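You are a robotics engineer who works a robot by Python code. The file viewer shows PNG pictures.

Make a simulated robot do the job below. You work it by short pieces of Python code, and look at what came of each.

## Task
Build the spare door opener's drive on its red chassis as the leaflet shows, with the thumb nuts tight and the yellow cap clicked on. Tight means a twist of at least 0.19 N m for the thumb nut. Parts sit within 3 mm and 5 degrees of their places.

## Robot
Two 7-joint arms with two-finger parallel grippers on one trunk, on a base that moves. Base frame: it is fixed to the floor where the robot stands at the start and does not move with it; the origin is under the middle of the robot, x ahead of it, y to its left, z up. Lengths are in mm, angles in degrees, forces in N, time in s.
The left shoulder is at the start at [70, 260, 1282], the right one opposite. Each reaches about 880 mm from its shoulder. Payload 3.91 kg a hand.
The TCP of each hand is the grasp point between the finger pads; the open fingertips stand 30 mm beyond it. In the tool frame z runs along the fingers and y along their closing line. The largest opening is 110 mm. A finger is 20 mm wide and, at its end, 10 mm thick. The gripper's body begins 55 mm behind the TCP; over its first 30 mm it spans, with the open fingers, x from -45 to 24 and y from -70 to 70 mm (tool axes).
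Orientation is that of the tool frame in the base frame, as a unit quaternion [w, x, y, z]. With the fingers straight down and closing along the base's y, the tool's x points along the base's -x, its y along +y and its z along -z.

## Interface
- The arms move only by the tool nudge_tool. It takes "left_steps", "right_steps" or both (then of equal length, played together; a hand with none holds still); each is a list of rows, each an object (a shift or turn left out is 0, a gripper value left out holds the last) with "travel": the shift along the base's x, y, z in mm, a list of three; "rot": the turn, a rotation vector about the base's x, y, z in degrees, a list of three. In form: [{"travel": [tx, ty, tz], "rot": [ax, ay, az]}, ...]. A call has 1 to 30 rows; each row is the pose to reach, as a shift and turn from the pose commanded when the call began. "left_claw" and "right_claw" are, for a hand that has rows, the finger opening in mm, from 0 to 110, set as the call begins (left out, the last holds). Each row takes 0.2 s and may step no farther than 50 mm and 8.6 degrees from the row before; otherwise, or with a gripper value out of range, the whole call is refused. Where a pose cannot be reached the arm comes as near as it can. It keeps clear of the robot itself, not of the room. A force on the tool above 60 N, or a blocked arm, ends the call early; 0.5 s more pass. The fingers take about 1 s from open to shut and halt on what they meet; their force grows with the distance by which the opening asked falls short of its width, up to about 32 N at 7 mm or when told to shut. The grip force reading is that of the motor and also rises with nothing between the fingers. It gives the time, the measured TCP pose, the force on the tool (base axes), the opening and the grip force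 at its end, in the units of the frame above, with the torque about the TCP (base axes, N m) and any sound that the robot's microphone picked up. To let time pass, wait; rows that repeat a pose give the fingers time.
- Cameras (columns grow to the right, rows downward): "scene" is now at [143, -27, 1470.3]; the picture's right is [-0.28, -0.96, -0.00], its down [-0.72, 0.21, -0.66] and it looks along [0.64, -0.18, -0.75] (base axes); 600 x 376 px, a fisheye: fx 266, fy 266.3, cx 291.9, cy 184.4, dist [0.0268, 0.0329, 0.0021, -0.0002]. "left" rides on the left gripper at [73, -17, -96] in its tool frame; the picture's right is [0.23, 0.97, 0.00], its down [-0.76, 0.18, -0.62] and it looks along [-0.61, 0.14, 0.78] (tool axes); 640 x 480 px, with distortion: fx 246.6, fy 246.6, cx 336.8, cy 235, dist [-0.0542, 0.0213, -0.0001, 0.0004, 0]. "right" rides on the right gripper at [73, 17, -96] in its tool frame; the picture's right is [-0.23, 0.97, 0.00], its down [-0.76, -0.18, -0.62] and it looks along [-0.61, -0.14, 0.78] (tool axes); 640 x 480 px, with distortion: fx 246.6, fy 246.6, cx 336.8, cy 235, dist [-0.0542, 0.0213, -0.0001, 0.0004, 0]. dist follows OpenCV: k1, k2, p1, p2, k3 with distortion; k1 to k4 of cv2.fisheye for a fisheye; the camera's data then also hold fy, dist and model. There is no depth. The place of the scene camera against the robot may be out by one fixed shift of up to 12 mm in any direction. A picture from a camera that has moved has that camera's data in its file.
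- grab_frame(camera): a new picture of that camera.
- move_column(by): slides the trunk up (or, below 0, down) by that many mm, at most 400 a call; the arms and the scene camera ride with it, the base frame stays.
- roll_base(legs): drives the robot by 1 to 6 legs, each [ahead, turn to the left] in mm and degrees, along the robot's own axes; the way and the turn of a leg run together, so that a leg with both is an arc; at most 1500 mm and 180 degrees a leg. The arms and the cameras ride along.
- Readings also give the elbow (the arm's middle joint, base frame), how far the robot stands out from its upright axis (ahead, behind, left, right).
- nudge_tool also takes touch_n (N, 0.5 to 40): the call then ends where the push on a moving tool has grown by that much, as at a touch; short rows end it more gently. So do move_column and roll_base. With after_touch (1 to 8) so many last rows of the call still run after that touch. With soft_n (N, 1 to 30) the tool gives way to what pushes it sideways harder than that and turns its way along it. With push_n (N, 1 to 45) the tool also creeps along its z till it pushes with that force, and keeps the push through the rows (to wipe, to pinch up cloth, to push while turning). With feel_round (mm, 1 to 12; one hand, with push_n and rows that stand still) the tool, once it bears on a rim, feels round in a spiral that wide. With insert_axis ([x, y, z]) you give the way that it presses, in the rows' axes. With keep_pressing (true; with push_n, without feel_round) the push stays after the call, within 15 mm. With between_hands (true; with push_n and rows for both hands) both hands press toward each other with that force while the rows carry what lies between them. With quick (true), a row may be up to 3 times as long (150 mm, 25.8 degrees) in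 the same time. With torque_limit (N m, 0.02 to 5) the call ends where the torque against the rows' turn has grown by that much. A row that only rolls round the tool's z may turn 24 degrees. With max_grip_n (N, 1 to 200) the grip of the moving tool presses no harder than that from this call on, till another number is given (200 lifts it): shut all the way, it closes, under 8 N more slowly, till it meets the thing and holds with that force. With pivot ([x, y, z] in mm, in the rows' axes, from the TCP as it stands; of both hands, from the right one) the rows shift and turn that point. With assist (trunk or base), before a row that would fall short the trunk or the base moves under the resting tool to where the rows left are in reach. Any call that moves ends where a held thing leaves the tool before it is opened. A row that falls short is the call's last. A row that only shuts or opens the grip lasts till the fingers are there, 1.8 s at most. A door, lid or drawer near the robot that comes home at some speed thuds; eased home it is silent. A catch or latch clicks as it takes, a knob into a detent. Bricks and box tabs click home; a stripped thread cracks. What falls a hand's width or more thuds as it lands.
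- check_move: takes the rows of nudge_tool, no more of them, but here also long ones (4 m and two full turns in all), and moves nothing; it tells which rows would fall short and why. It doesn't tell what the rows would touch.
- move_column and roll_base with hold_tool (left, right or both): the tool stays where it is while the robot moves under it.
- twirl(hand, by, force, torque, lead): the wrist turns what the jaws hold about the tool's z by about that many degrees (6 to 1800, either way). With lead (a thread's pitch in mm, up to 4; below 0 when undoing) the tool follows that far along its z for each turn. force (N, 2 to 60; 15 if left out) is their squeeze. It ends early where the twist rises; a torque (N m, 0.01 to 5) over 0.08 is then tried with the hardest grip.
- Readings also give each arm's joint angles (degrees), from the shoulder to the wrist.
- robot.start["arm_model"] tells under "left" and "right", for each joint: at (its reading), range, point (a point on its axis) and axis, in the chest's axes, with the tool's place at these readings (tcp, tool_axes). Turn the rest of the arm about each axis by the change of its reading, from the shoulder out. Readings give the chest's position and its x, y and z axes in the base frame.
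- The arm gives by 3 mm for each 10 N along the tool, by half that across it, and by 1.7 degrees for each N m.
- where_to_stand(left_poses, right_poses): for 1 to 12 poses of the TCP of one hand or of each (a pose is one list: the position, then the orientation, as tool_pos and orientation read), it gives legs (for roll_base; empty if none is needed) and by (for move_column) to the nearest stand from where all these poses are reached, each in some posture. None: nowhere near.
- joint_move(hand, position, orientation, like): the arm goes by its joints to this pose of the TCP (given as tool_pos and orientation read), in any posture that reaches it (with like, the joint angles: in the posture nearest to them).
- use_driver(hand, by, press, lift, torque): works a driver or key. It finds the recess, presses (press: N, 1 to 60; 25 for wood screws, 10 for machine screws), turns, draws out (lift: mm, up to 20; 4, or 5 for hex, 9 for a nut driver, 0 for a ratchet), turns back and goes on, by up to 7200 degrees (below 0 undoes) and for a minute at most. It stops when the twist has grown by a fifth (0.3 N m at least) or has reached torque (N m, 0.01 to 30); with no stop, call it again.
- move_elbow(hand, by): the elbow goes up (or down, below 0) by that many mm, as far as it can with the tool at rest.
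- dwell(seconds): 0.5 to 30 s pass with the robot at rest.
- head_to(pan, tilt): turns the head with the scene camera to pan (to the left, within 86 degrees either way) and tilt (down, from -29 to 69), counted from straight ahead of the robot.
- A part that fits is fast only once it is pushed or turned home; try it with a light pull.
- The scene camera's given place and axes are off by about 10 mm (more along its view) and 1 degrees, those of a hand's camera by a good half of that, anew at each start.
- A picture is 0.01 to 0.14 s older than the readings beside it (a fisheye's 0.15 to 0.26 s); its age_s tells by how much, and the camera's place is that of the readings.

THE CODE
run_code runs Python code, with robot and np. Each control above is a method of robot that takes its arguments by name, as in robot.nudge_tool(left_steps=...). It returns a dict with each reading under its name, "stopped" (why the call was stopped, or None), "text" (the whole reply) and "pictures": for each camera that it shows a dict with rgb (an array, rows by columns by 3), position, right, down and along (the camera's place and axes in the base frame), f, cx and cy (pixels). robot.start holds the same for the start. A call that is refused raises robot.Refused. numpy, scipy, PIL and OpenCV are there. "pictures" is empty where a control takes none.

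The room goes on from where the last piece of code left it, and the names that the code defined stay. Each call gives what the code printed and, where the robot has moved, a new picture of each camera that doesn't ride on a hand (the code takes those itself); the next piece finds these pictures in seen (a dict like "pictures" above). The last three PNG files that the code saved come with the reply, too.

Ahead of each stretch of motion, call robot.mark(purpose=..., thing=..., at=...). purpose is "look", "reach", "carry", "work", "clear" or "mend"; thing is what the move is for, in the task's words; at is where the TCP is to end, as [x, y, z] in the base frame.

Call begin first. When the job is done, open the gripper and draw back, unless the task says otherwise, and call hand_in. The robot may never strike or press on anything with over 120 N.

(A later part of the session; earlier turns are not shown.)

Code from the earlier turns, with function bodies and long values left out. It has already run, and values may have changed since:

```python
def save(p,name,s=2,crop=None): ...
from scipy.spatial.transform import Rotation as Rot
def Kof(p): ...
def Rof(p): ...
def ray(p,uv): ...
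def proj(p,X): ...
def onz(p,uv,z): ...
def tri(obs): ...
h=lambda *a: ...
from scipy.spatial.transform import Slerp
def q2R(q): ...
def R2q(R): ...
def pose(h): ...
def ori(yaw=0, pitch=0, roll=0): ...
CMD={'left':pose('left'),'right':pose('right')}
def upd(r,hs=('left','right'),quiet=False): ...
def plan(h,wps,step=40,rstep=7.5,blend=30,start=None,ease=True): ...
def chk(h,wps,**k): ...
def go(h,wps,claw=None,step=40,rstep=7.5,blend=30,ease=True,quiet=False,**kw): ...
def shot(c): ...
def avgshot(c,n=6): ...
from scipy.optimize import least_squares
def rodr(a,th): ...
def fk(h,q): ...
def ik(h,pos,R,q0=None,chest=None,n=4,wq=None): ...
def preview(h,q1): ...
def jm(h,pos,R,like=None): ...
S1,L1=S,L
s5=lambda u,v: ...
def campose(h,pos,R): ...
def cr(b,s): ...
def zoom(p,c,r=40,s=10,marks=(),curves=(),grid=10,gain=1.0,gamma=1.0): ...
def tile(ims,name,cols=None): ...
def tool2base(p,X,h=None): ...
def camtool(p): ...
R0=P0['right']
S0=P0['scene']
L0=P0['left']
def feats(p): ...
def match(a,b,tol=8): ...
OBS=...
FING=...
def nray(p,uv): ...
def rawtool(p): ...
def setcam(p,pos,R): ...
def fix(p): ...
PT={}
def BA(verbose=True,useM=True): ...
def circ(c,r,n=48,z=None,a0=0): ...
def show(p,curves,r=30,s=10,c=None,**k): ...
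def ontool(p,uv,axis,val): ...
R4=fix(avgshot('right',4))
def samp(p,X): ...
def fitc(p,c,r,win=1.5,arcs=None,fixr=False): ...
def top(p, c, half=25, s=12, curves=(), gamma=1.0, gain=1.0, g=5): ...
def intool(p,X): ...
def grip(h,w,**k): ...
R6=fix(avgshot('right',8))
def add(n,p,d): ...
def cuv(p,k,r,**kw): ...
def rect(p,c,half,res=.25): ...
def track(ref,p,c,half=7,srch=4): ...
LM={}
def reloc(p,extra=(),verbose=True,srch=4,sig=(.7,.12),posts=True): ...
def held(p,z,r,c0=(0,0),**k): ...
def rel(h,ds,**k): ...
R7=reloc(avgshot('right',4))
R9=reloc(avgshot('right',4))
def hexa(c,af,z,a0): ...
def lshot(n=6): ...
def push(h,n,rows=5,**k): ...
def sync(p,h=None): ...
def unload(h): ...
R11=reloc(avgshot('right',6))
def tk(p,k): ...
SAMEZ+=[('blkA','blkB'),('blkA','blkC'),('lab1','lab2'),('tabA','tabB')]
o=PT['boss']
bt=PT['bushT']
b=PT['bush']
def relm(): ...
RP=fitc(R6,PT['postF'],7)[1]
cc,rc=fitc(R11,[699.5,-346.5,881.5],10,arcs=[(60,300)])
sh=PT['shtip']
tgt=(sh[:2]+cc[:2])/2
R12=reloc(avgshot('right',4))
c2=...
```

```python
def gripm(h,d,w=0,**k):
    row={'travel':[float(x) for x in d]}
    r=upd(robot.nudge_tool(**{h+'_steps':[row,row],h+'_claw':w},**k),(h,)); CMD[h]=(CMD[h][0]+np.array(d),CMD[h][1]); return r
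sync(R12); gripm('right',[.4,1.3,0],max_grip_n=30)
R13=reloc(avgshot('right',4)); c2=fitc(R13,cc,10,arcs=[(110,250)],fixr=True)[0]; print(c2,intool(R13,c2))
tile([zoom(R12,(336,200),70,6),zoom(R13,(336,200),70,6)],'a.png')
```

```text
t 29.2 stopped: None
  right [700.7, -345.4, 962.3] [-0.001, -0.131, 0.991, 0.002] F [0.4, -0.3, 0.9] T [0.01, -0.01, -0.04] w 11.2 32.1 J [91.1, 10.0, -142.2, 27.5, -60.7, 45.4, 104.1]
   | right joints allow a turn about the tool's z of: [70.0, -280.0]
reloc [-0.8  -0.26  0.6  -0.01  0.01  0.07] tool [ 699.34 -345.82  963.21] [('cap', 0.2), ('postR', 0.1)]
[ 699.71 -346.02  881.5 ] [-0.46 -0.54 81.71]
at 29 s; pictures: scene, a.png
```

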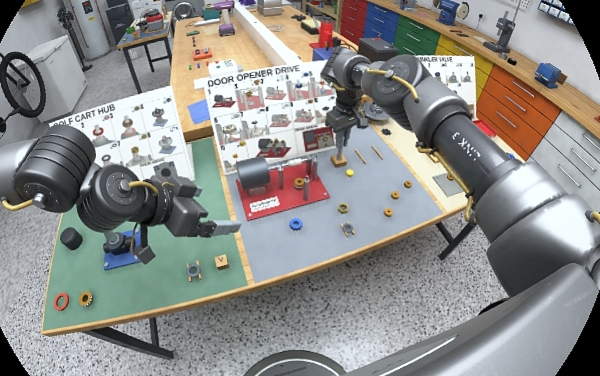

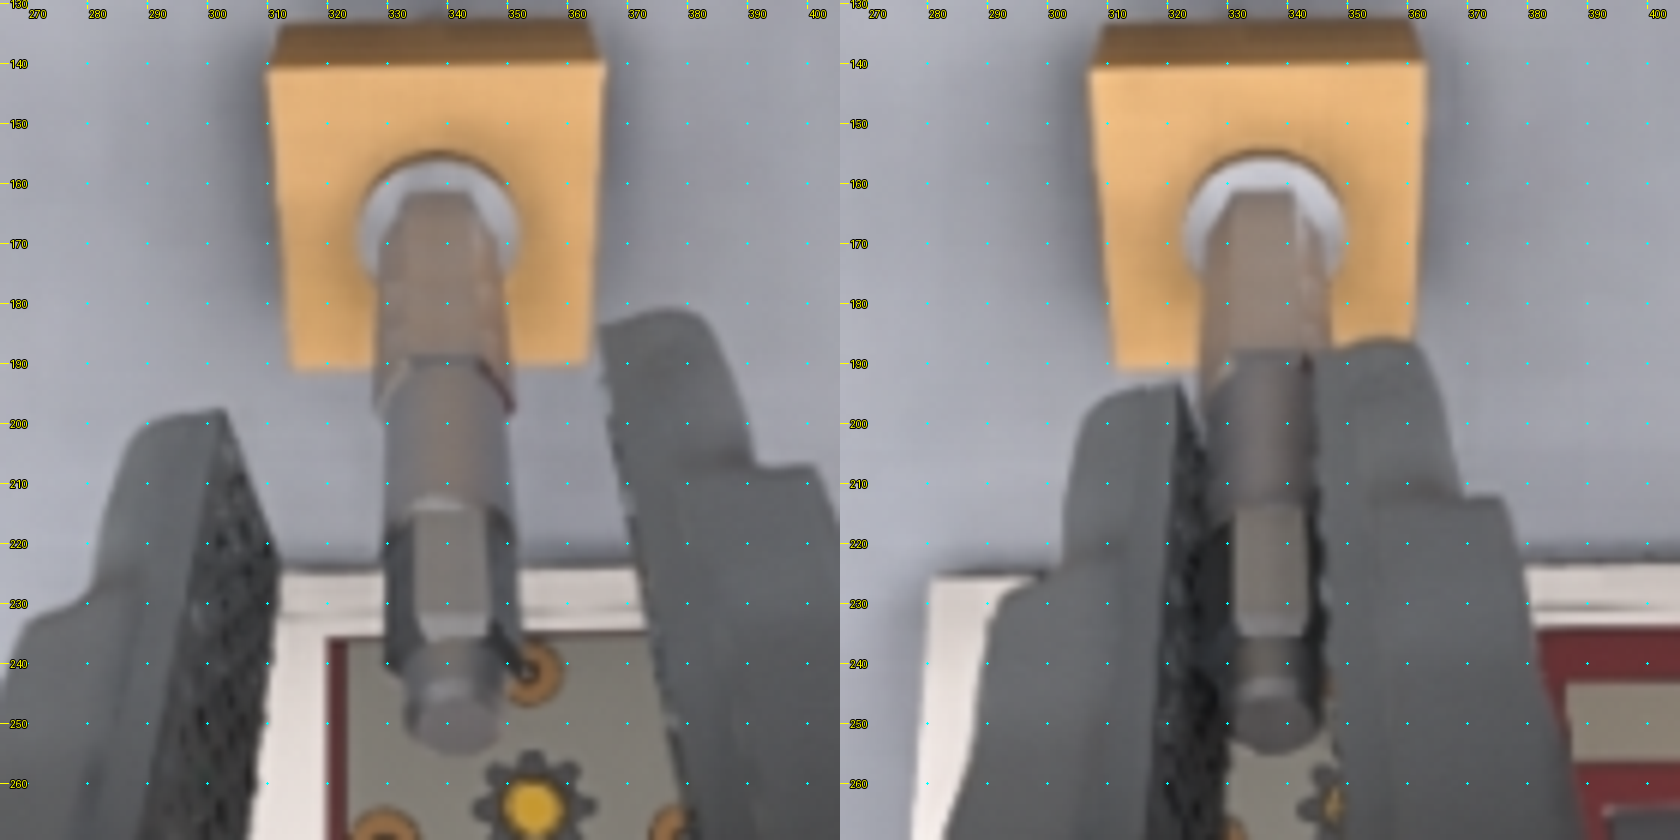

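```python
sync(R13); p,Rr=CMD['right']
robot.mark(purpose='carry',thing='shaft',at=[632,-189.7,972.5])
rows1,_=plan('right',[(p+[0,0,24],Rr)],step=8,ease=False)
def gox(h,first,wps,claw=None,fstep=8,step=40,blend=40,rstep=7.5,**kw):
    # slow straight start, then a flowing path, in one call
    p,R=CMD[h]; r1,_=plan(h,[(p+np.array(first),R)],step=fstep,ease=False)
    r2,end=plan(h,wps,step,rstep,blend,start=(p+np.array(first),R))
    for x in r2: x['travel']=[float(v) for v in np.array(x['travel'])+first]
    rows=r1+r2; assert len(rows)<=30,len(rows)
    c=robot.check_move(**{h+'_steps':rows})['text']
    if 'every row' not in c and 'assist' not in kw: raise Exception(c)
    a={h+'_steps':rows}
    if claw is not None: a[h+'_claw']=claw
    r=upd(robot.nudge_tool(**a,**kw),(h,)); CMD[h]=pose(h) if r['stopped'] else end; return r
gox('right',[0,0,24],[([p[0]-3,p[1]+8,1095],ori(15)),([632,-189.5,1095],ori(15)),([632,-189.5,1000],ori(15))],blend=35)
R14=reloc(avgshot('right',6)); sync(R14)
c,ct,rr=held(R14,81.7,10,(-.5,-.5),arcs=[(110,250)],fixr=True); print(c,ct)
print(fitc(R14,[632.2,-189.7,888],15,arcs=[(70,290)]))
L5=lshot()
cv=[circ(c,10),circ(c,5,z=c[2]-19),circ(bt,5.5,z=888)]
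tile([show(R14,cv,40,10,gamma=.7),show(L5,cv,20,20,gamma=.7)],'a.png')
```

```text
t 32.3 stopped: None
  right [632.7, -190.0, 1001.9] [0.0, -0.127, 0.992, 0.002] F [-0.2, -0.3, -1.2] T [0.01, 0.01, 0.0] w 11.4 31.8 J [100.2, 13.2, -119.4, 67.3, -68.3, 19.5, 130.6]
   | right joints allow a turn about the tool's z of: [50.0, -320.0]
reloc [-0.35 -0.84  0.09  0.06  0.01  0.  ] tool [ 632.53 -190.21 1001.8 ] [('scrL', 0.1), ('scrR', 0.1), ('lab1', 0.1), ('lab2', 0.2), ('postF', 0.1), ('postL', 0.2), ('postR', 0.1)]
[ 632.97 -190.25  920.1 ] [-0.32 -0.46 81.7 ]
(array([ 632.45, -189.95,  888.  ]), np.float64(14.136142533993617))
at 32 s; pictures: scene, a.png
```

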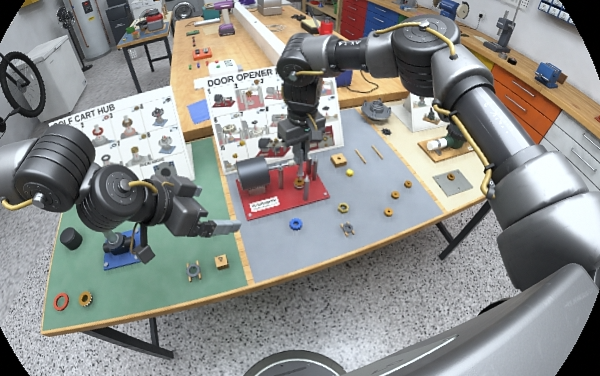

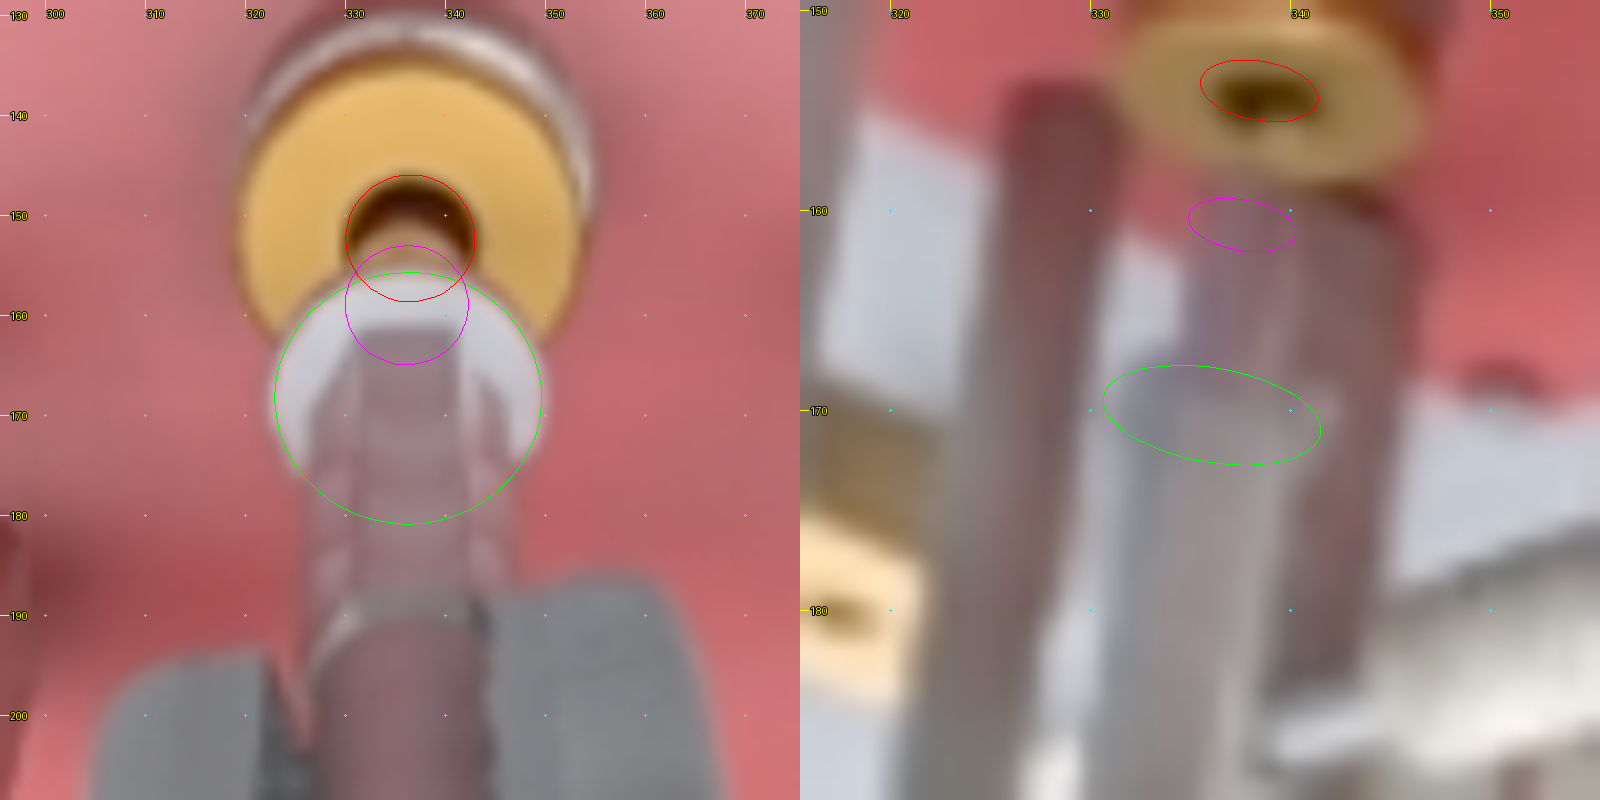

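```python
rel('right',[[-.6,.35,-6],[-.6,.35,-30.5]],step=5,blend=1,ease=False,touch_n=6)
R15=reloc(avgshot('right',4)); c,ct,rr=held(R15,81.7,10,(-.5,-.5),arcs=[(110,250)],fixr=True); print(c,ct)
L5=lshot()
cv=[circ(c,10),circ(c,10,z=888)]
tile([show(R15,cv,40,10,gamma=.7),show(L5,cv,20,20,gamma=.7)],'a.png')
g=PT['blue']
tile([top(p,g,24,12,gamma=.6) for p in (L1,L0,R0)],'b.png')
```

```text
t 34.5 stopped: stopped in row 7 (right hand): the force on the tool changed by as much as was asked; the commanded pose now lies on the row's line, as far along as the tool got
  right [631.9, -187.6, 974.0] [-0.001, -0.127, 0.992, 0.002] F [0.2, 0.1, 0.6] T [-0.01, -0.04, -0.03] w 11.4 32.4 J [97.1, 12.8, -119.4, 66.0, -66.8, 17.6, 130.4]
   | right joints allow a turn about the tool's z of: [50.0, -320.0]
   | stopped in row 7 (right hand): the force on the tool changed by as much as was asked; the commanded pose now lies on the row's line, as far along as the tool got
reloc [ 0.03 -1.23 -0.59  0.02 -0.01  0.04] tool [ 631.85 -188.75  973.27] [('scrL', 0.1), ('scrR', 0.1), ('lab1', 0.1), ('lab2', 0.0), ('postF', 0.2), ('postL', 0.3), ('postR', 0.1)]
[ 632.24 -188.82  891.57] [-0.36 -0.42 81.7 ]
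at 35 s; pictures: scene, a.png, b.png
```

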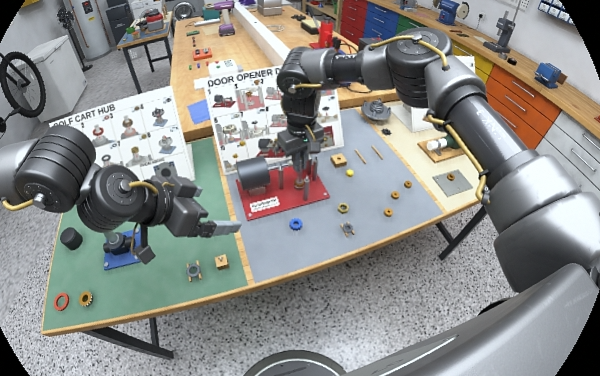

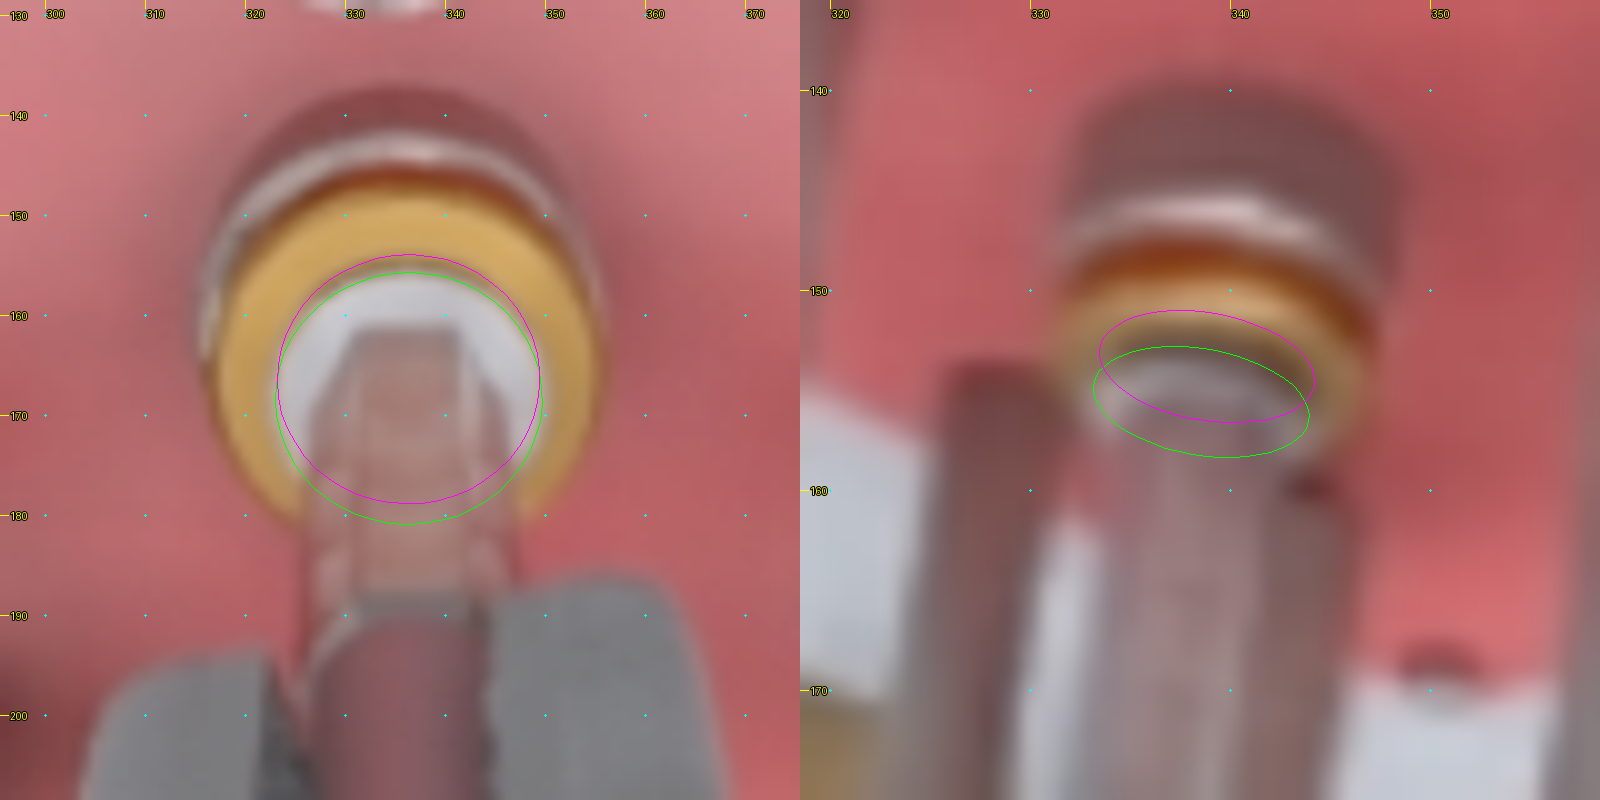

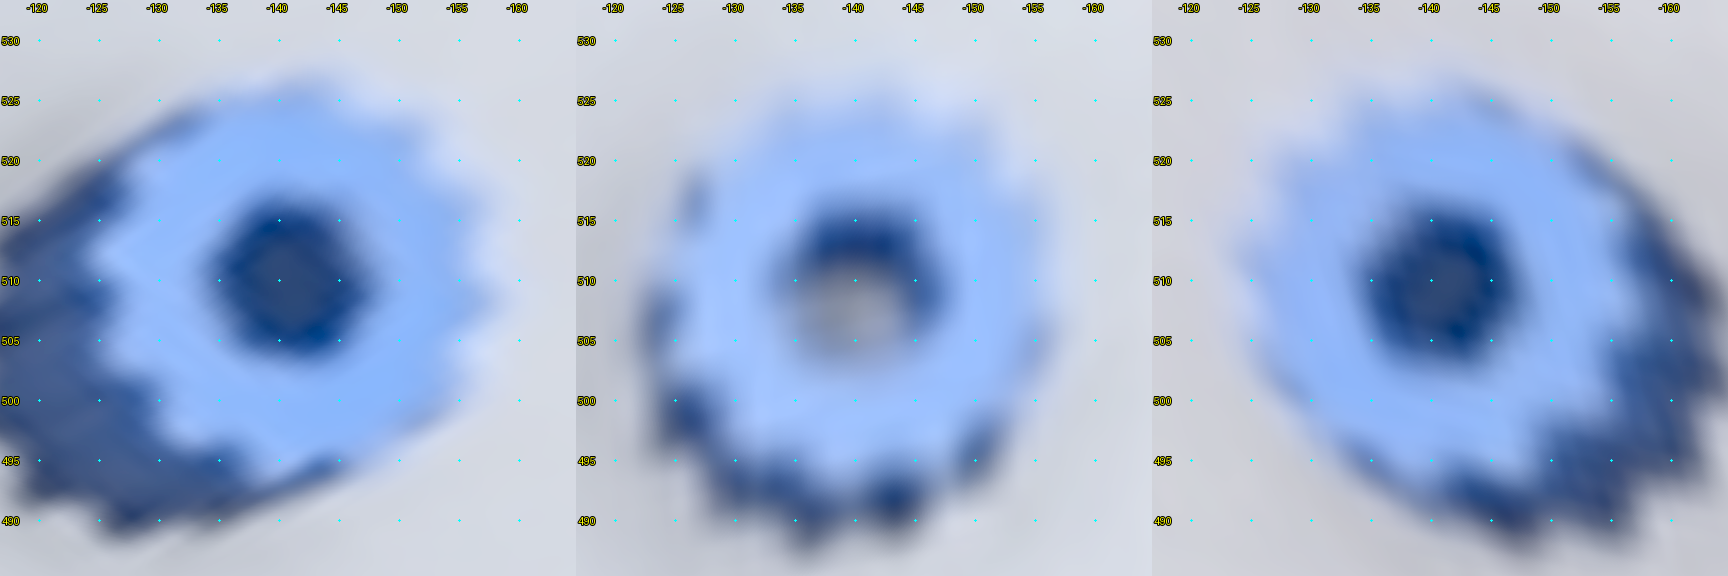

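```python
sync(R15); p,Rr=CMD['right']
robot.mark(purpose='clear',thing='shaft',at=[632,-189,1030])
grip('right',30)
robot.mark(purpose='reach',thing='blue gear',at=[509.4,-140.7,894])
gox('right',[0,0,15],[([p[0],p[1],1055],ori(15)),([509.4,-140.7,1025],ori(15)),([509.4,-140.7,930],ori(15))],claw=48,fstep=15,blend=35)
R16=reloc(avgshot('right',6)); sync(R16)
L6=lshot(8)
tile([top(R16,g,24,16,gamma=.7),zoom(L6,(335,175),48,8)],'b.png')
```

```text
t 35.1 stopped: None
  right [632.1, -187.5, 973.8] [0.0, -0.127, 0.992, 0.001] F [-0.1, 1.0, -0.2] T [-0.01, 0.04, 0.03] w 30.2 0.1 J [97.1, 12.8, -119.4, 66.0, -66.8, 17.5, 130.4]
   | right joints allow a turn about the tool's z of: [50.0, -320.0]
t 37.4 stopped: None
  right [509.2, -137.6, 925.7] [0.002, -0.132, 0.991, 0.0] F [0.3, -0.1, -0.3] T [0.01, -0.03, 0.01] w 48.4 0.0 J [93.5, 16.3, -116.0, 97.0, -64.8, 0.2, 154.9]
   | right joints allow a turn about the tool's z of: [20.0, -330.0]
reloc [-0.46  0.34 -0.42  0.    0.03  0.02] tool [ 509.05 -138.59  925.65] [('lab1', 0.2)]
at 37 s; pictures: scene, b.png
```

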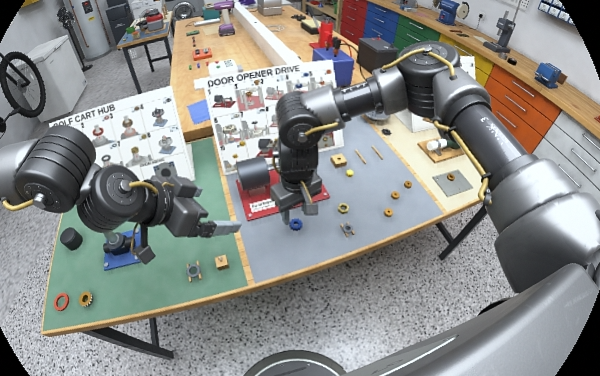

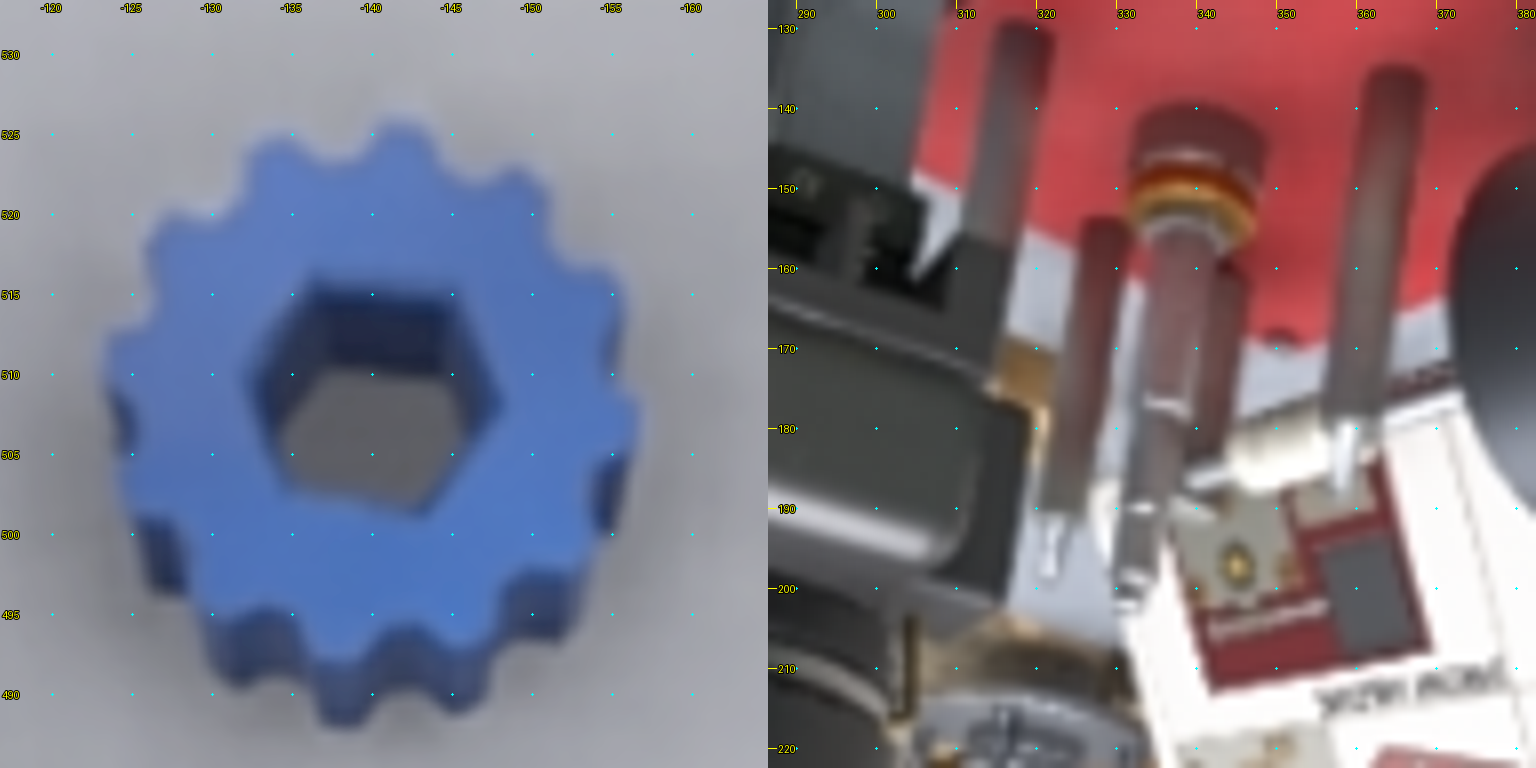

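```python
def fith(p,c,af,a0,win=1.0,sides=range(6),fixaf=False):
    # a0: direction of a flat's normal
    x=np.array([c[0],c[1],af/2,a0],float)
    for w in (win,win*.7,win*.5):
        E=[];W=[];K=[]
        for k in sides:
            a=np.radians(x[3]+60*k); n=np.array([np.cos(a),np.sin(a),0]); tg=np.array([-n[1],n[0],0]); t=np.linspace(-w,w,41)
            B=np.array([x[0],x[1],c[2]])+n*x[2]+np.linspace(-.38,.38,9)[:,None]*x[2]*tg
            I=samp(p,B[:,None]+t[None,:,None]*n); gg=np.linalg.norm(np.gradient(I,axis=1),axis=2); j=gg.argmax(1)
            E+=list(B+t[j][:,None]*n); W+=list(np.sqrt(gg.max(1))*((j>0)&(j<40))); K+=[k]*9
        E=np.array(E);W=np.array(W)/max(W);K=np.array(K)
        def f(y):
            a=np.radians(y[3]+60*K); return np.r_[W*((E[:,0]-y[0])*np.cos(a)+(E[:,1]-y[1])*np.sin(a)-y[2]),(y[2]-af/2)*(10 if fixaf else .01)]
        x=least_squares(f,x,loss='soft_l1',f_scale=.15).x
    return np.array([x[0],x[1],c[2]]),2*x[2],x[3]
def yawof(R): v=R.apply([0,1,0]); return np.degrees(np.arctan2(v[1],v[0]))-90
gc,af,ga=fith(R16,[508.9,-140,870],13.6,-6); print(gc,af,ga)
print('shaft hex',fith(R15,[632.24,-188.82,891.5],12,2.7,sides=(2,3,4),fixaf=True))
# worm axis from the two views
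for z in (925,930,935): print(z,onz(R11,(532,143.5),z),onz(R6,(440,230),z),onz(R11,(575,128),z))
go('right',[([gc[0],gc[1],908],ori(18.9)),([gc[0],gc[1],894.5],ori(18.9))],step=15,blend=5)
R17=reloc(avgshot('right',4)); sync(R17); c=fith(R17,gc,af,ga)[0]; print(intool(R17,c))
d=c-R17['tool'][0]; d[2]=0
gripm('right',d if np.abs(d).max()>.7 else [0,0,0],max_grip_n=25)
R18=reloc(avgshot('right',6)); sync(R18); c,af,ga=fith(R18,c,af,ga); print(intool(R18,c),af,ga,yawof(R18['tool'][1]))
tile([top(R18,c,24,16,gamma=.7,curves=[hexa(c,af,c[2],ga+30)])],'b.png')
```

```text
[ 508.93 -139.93  870.  ] 14.62772633761415 -8.514513679657787
shaft hex (array([ 632.15, -188.87,  891.5 ]), np.float64(12.009960704925719), np.float64(3.5939688861016976))
925 [ 676.91 -213.12  925.  ] [ 672.81 -107.94  925.  ] [ 665.62 -189.08  925.  ]
930 [ 675.46 -217.13  930.  ] [ 669.03 -110.74  930.  ] [ 664.5  -193.79  930.  ]
935 [ 674.01 -221.13  935.  ] [ 665.25 -113.54  935.  ] [ 663.38 -198.49  935.  ]
t 38.5 stopped: None
  right [511.2, -141.9, 897.5] [-0.003, -0.163, 0.987, 0.001] F [0.9, 0.1, 0.4] T [-0.03, -0.02, -0.02] w 48.4 0.1 J [90.5, 16.0, -117.5, 94.1, -62.6, -1.1, 148.8]
   | right joints allow a turn about the tool's z of: [30.0, -330.0]
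reloc [0. 0. 0. 0. 0. 0.] tool [ 510.37 -142.76  897.28] []
[ 0.53  3.01 27.29]
t 39.6 stopped: None
  right [508.0, -140.2, 898.7] [-0.003, -0.163, 0.987, 0.001] F [0.0, 0.5, 0.3] T [0.04, 0.0, -0.01] w 32.7 23.4 J [90.5, 15.9, -117.3, 94.7, -62.9, -1.3, 149.4]
   | right joints allow a turn about the tool's z of: [30.0, -330.0]
reloc [0. 0. 0. 0. 0. 0.] tool [ 507.88 -139.4   898.4 ] []
[-2.14 -0.25 28.39] 14.752431585272566 -8.212020582994628 18.84669974065548
at 40 s; pictures: scene, b.png
```

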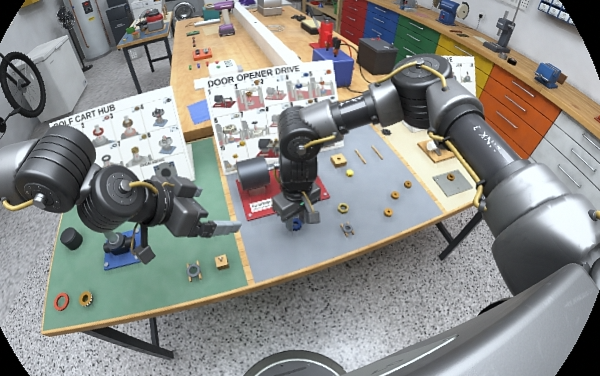

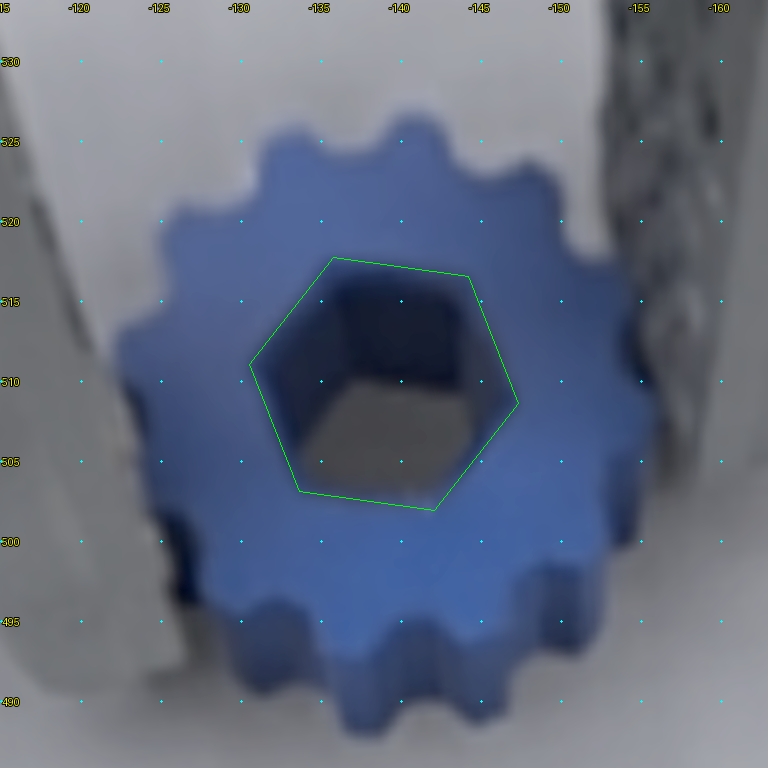

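```python
import inspect
_plan=plan
def plan(h,wps,step=40,rstep=7.5,blend=30,start=None,ease=True):
    if not ease: return _plan(h,wps,step,rstep,blend,start,False)
    fine,end=_plan(h,wps,step/20,rstep/20,blend,start,False)
    C=len(fine)/20; tail=[.6,.3,.1] if step>=25 else [.5,.2]
    if C<=1: w=np.array([1.,.4]) if C>.3 else np.array([1.])
    else: w=np.r_[.55,np.ones(max(0,int(np.ceil(C-.55-sum(tail))))),tail]
    u=np.cumsum(w)/w.sum()*len(fine)
    T=np.array([[0,0,0,0,0,0]]+[x['travel']+x['rot'] for x in fine]); idx=np.arange(len(T))
    sl=Slerp(idx,Rot.from_rotvec(T[:,3:],degrees=True))
    return [{'travel':[float(np.interp(x,idx,T[:,k])) for k in range(3)],'rot':[float(v) for v in sl(min(x,idx[-1])).as_rotvec(degrees=True)]} for x in u],end
AX=np.array([632.3,-189.4])
def over(ct,yaw,z,xy=None):
    v=ori(yaw).apply([ct[0],ct[1],0]); xy=AX if xy is None else xy; return np.array([xy[0]-v[0],xy[1]-v[1],z])
gt=[-1.5,-.2,27.5]
robot.mark(purpose='carry',thing='blue gear',at=list(over(gt,30.5,930)))
gox('right',[0,0,12],[([515,-142,1060],ori(25)),(over(gt,30.5,1085),ori(30.5)),(over(gt,30.5,1065),ori(30.5))],fstep=12,blend=50)
R19=reloc(avgshot('right',6)); t,Rr=R19['tool']
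c,af,ga=fith(R19,t+Rr.apply(gt),14.7,3.5); print(c,intool(R19,c),af,ga,CMD['right'][0])
L7=lshot()
tile([zoom(R19,(336,180),60,8,gamma=.7),zoom(L7,(331,198),20,24,grid=5)],'b.png')
```

```text
t 42.2 stopped: None
  right [631.7, -190.6, 1064.3] [0.001, -0.264, 0.964, -0.003] F [0.4, 0.0, 0.2] T [0.02, 0.0, -0.01] w 32.7 23.0 J [107.6, 13.1, -120.7, 69.9, -70.7, 24.7, 115.8]
   | right joints allow a turn about the tool's z of: [60.0, -300.0]
reloc [ 0.04 -0.43  1.03  0.06  0.02  0.01] tool [ 631.48 -190.79 1065.23] [('scrL', 0.2), ('scrR', 0.3), ('lab1', 0.2), ('lab2', 0.3), ('postF', 0.1), ('postR', 0.1)]
[ 633.13 -190.07 1037.73] [-1.75 -0.07 27.5 ] 14.507491630384221 3.114482846233667 [ 630.91 -189.99 1065.  ]
at 42 s; pictures: scene, b.png
```

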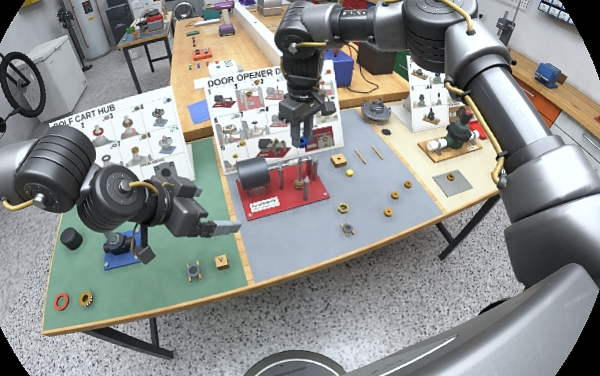

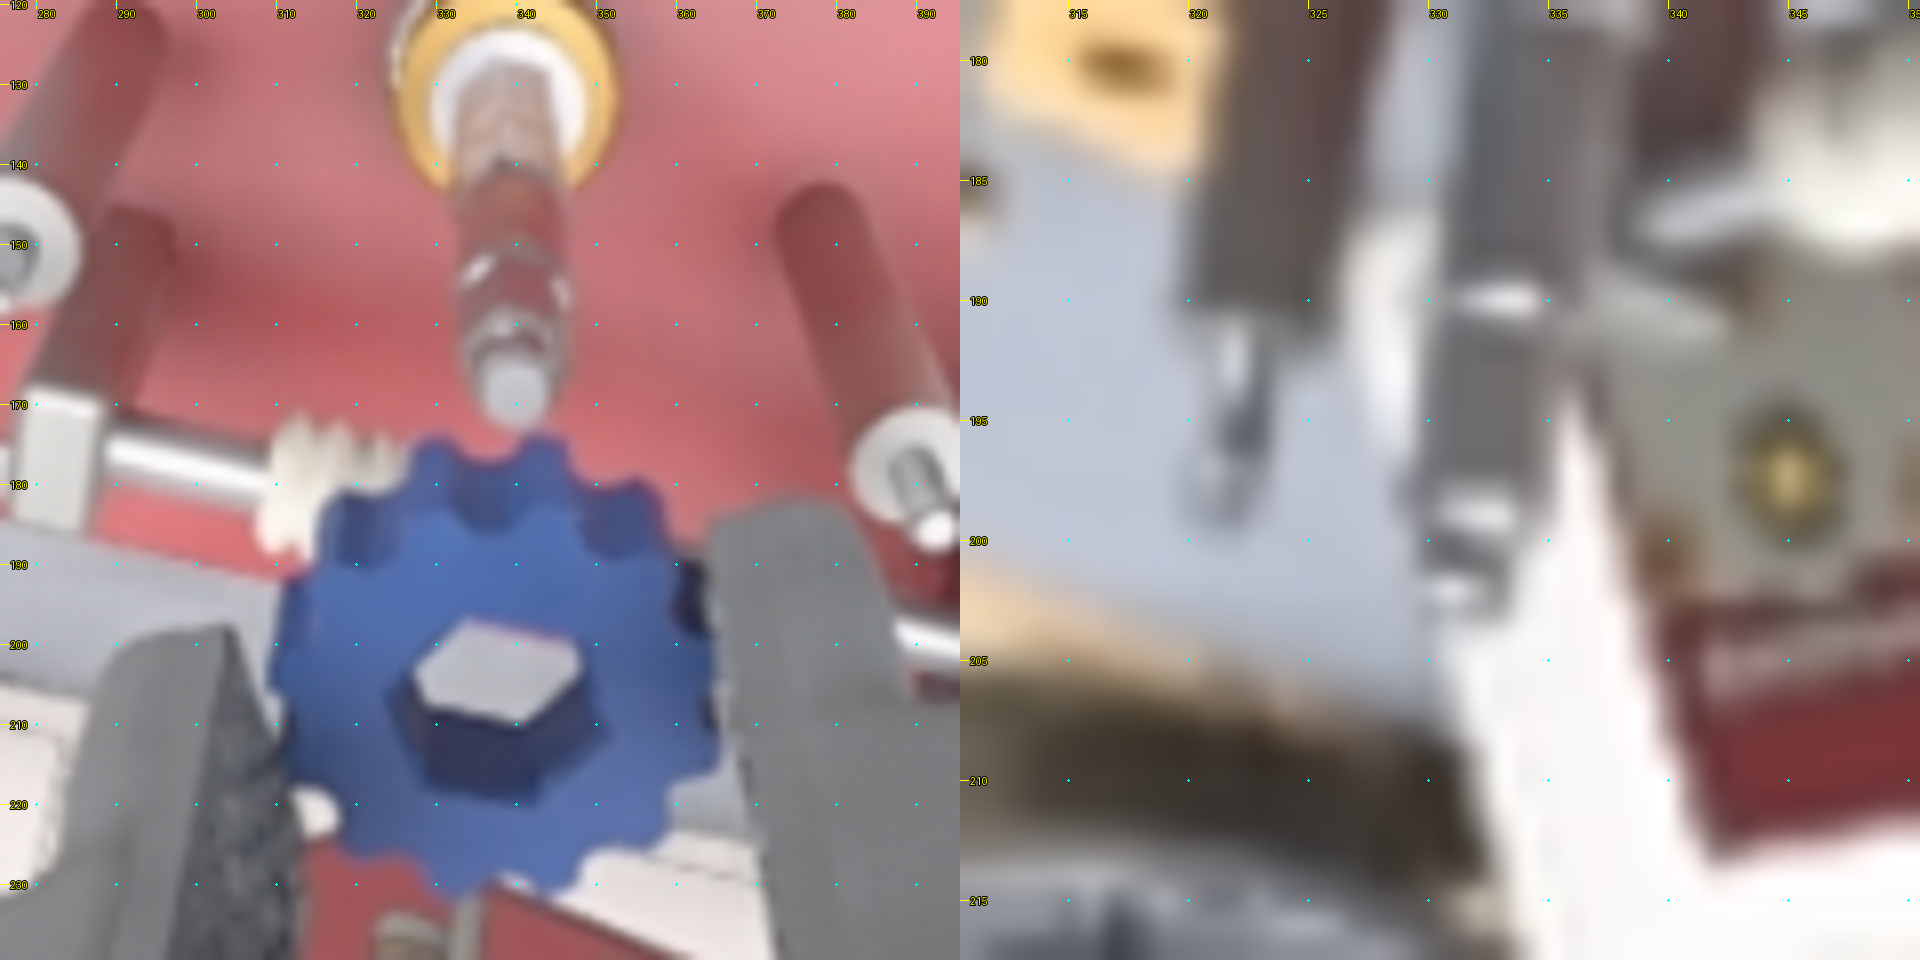

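```python
tip,res=tri([(R19,(339.9,168.4)),(L7,(331.7,203.0))]); print(tip,res,onz(R19,(339.9,168.4),983.4))
tip=onz(R19,(339.9,168.4),983.4)
col=fitc(R19,[632.3,-189.4,891.5],10,arcs=[(110,290)]); print(col, fith(R19,col[0],12,3.5,sides=(2,3,4),fixaf=True))
d=tip[:2]-c[:2]; d2=(tip[:2]+col[0][:2])/2-c[:2]; print(d,d2)
assert np.abs(d).max()<3
rel('right',[[d[0],d[1],-36]],step=15)
R20=reloc(avgshot('right',4)); t,Rr=R20['tool']; print('gear',t+Rr.apply([-1.75,-.07,27.5]))
```

```text
[ 632.28 -188.39  982.77] [array([0.2, 1. ]), array([-0.3, -0.2])] [ 631.33 -188.86  983.4 ]
(array([ 632.49, -188.58,  891.5 ]), np.float64(10.145034392126513)) (array([ 632.03, -188.84,  891.5 ]), np.float64(12.000540772235215), np.float64(0.3313988501652147))
[-1.8   1.21] [-1.22  1.35]
t 43.4 stopped: None
  right [629.1, -189.8, 1029.1] [0.001, -0.263, 0.965, -0.003] F [0.6, 1.0, 0.3] T [-0.03, 0.03, 0.01] w 32.7 23.1 J [103.9, 13.4, -120.4, 70.2, -68.7, 21.4, 116.7]
   | right joints allow a turn about the tool's z of: [60.0, -300.0]
reloc [-0.33  0.05  0.41  0.07  0.04  0.03] tool [ 629.14 -189.39 1029.32] [('scrL', 0.2), ('scrR', 0.2), ('lab1', 0.1), ('lab2', 0.1), ('postF', 0.1), ('postR', 0.2)]
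gear [ 630.79 -188.66 1001.82]
at 43 s; pictures: scene
```

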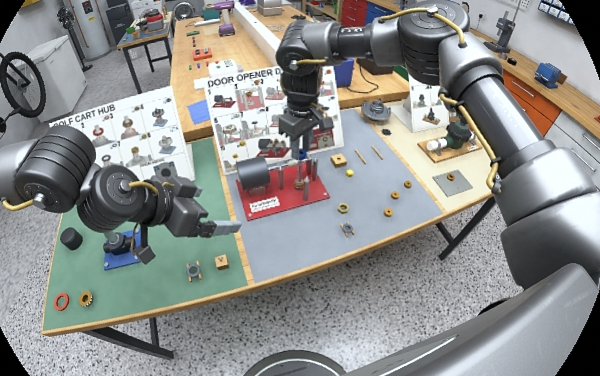

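```python
AX=np.array([632.0,-188.8])
rel('right',[[1.1,-.1,-5],[1.2,-.3,-91]],step=5,blend=1,ease=False,touch_n=5)
R21=reloc(avgshot('right',4)); t,Rr=R21['tool']; print('gear',t+Rr.apply([-1.75,-.07,27.5]))
L7=lshot()
tile([zoom(R21,(336,220),80,6,gamma=.7),zoom(L7,(338,170),40,12)],'b.png')
```

```text
t 47.7 stopped: None
  right [629.9, -190.4, 938.9] [0.001, -0.264, 0.964, -0.003] F [0.5, 0.6, -0.2] T [0.02, -0.01, 0.0] w 32.7 22.5 J [95.1, 11.9, -123.6, 66.0, -61.7, 17.0, 116.3]
   | right joints allow a turn about the tool's z of: [70.0, -300.0]
reloc [-0.18  0.01 -0.03  0.08  0.04  0.01] tool [ 629.37 -190.    938.78] [('scrL', 0.6), ('scrR', 0.1), ('lab1', 0.2), ('lab2', 0.2), ('postF', 0.1), ('postR', 0.2)]
gear [ 631.02 -189.28  911.28]
at 48 s; pictures: scene, b.png
```

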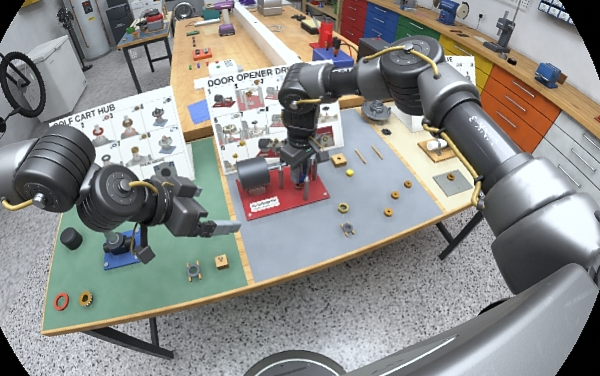

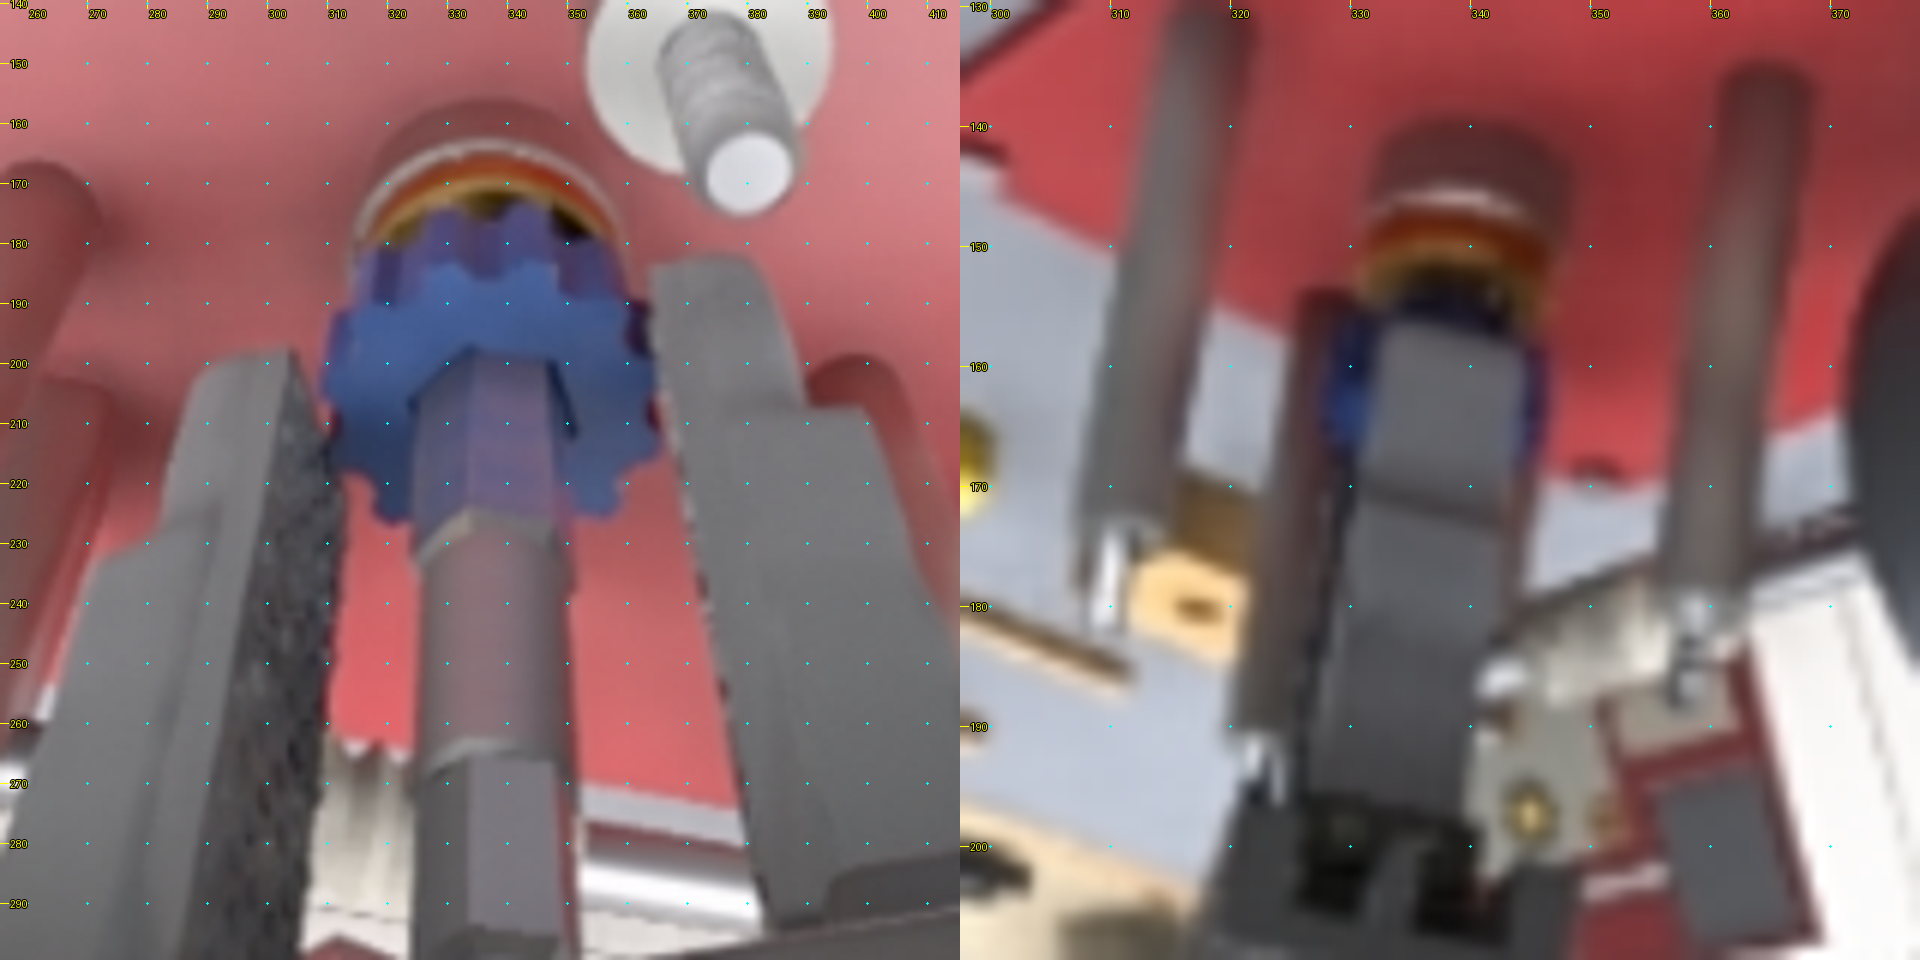

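```python
rel('right',[[0,0,-5]],step=5,ease=False,touch_n=4)
robot.mark(purpose='clear',thing='blue gear',at=[630,-190,1100])
grip('right',41)
print('table edge',onz(S0,[h(90,662),h(500,568),h(890,427),h(1066,345)],860))
print('base front',onz(L0,[h(725,118)],300),onz(R0,[h(905,37)],300),onz(S0,[h(575,701)],300))
sp,res=tri([(R0,(167.6,229.3)),(S1,(494.2,172.6))]); print('spacer',sp,res,onz(R0,(167.6,229.3),872))
setcam(S0,S1['position'],Rot.from_matrix(Rof(S1)))
wg=onz(S0,(104.5,213.3),884); print('white',wg)
print('table edge',onz(S0,[h(90,662),h(500,568),h(890,427),h(1066,345)],860))
print('golf post base',onz(S0,h(238,487),895), 'top',[onz(S0,h(195,440),z) for z in (980,1000,1020)])
P_=lambda p,y:[float(x) for x in p]+R2q(ori(y))
r=robot.where_to_stand(right_poses=[P_([485,-912,894],0),P_([803,-603,894],15),P_([632,-189,1060],15),P_([455,-268,894],60),P_([466,-403,894],60)],left_poses=[P_([wg[0],wg[1],894],-30),P_([632,-189,1060],-60),P_([632,-189,950],-60)])
print(r['text'])
```

```text
t 48.4 stopped: None
  right [627.8, -190.1, 933.9] [0.002, -0.263, 0.965, -0.003] F [0.5, 0.3, -0.5] T [0.03, -0.01, 0.04] w 32.7 23.3 J [94.5, 11.9, -123.6, 65.7, -61.4, 16.7, 116.1]
   | right joints allow a turn about the tool's z of: [70.0, -300.0]
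t 49.0 stopped: None
  right [627.9, -190.1, 933.6] [0.001, -0.263, 0.965, -0.003] F [-0.3, -1.0, 0.0] T [0.02, 0.0, -0.01] w 41.6 0.1 J [94.5, 11.8, -123.7, 65.5, -61.4, 16.8, 116.1]
   | right joints allow a turn about the tool's z of: [70.0, -300.0]
table edge [[  347.9    594.8    860.  ]
 [  387.19     8.13   860.  ]
 [  420.35  -597.79   860.  ]
 [  448.97 -1180.61   860.  ]]
base front [270.28  55.59 300.  ] [ 274.91 -116.92  300.  ] [276.75 -45.31 300.  ]
spacer [ 477.84 -915.67  872.19] [array([-0. , -0.1]), array([-0. , -0.1])] [ 478.2  -915.95  872.  ]
white [680.27 414.88 884.  ]
table edge [[  348.6    589.63   860.  ]
 [  379.33    11.99   860.  ]
 [  403.86  -585.91   860.  ]
 [  424.28 -1162.48   860.  ]]
golf post base [551.63 342.31 895.  ] top [array([575.51, 362.53, 980.  ]), array([ 557.64,  346.78, 1000.  ]), array([ 539.77,  331.02, 1020.  ])]
legs: [[0.0, -45.0], [212.1, 0.0], [0.0, 45.0]]
by: 0.0
at 49 s; pictures: scene
```

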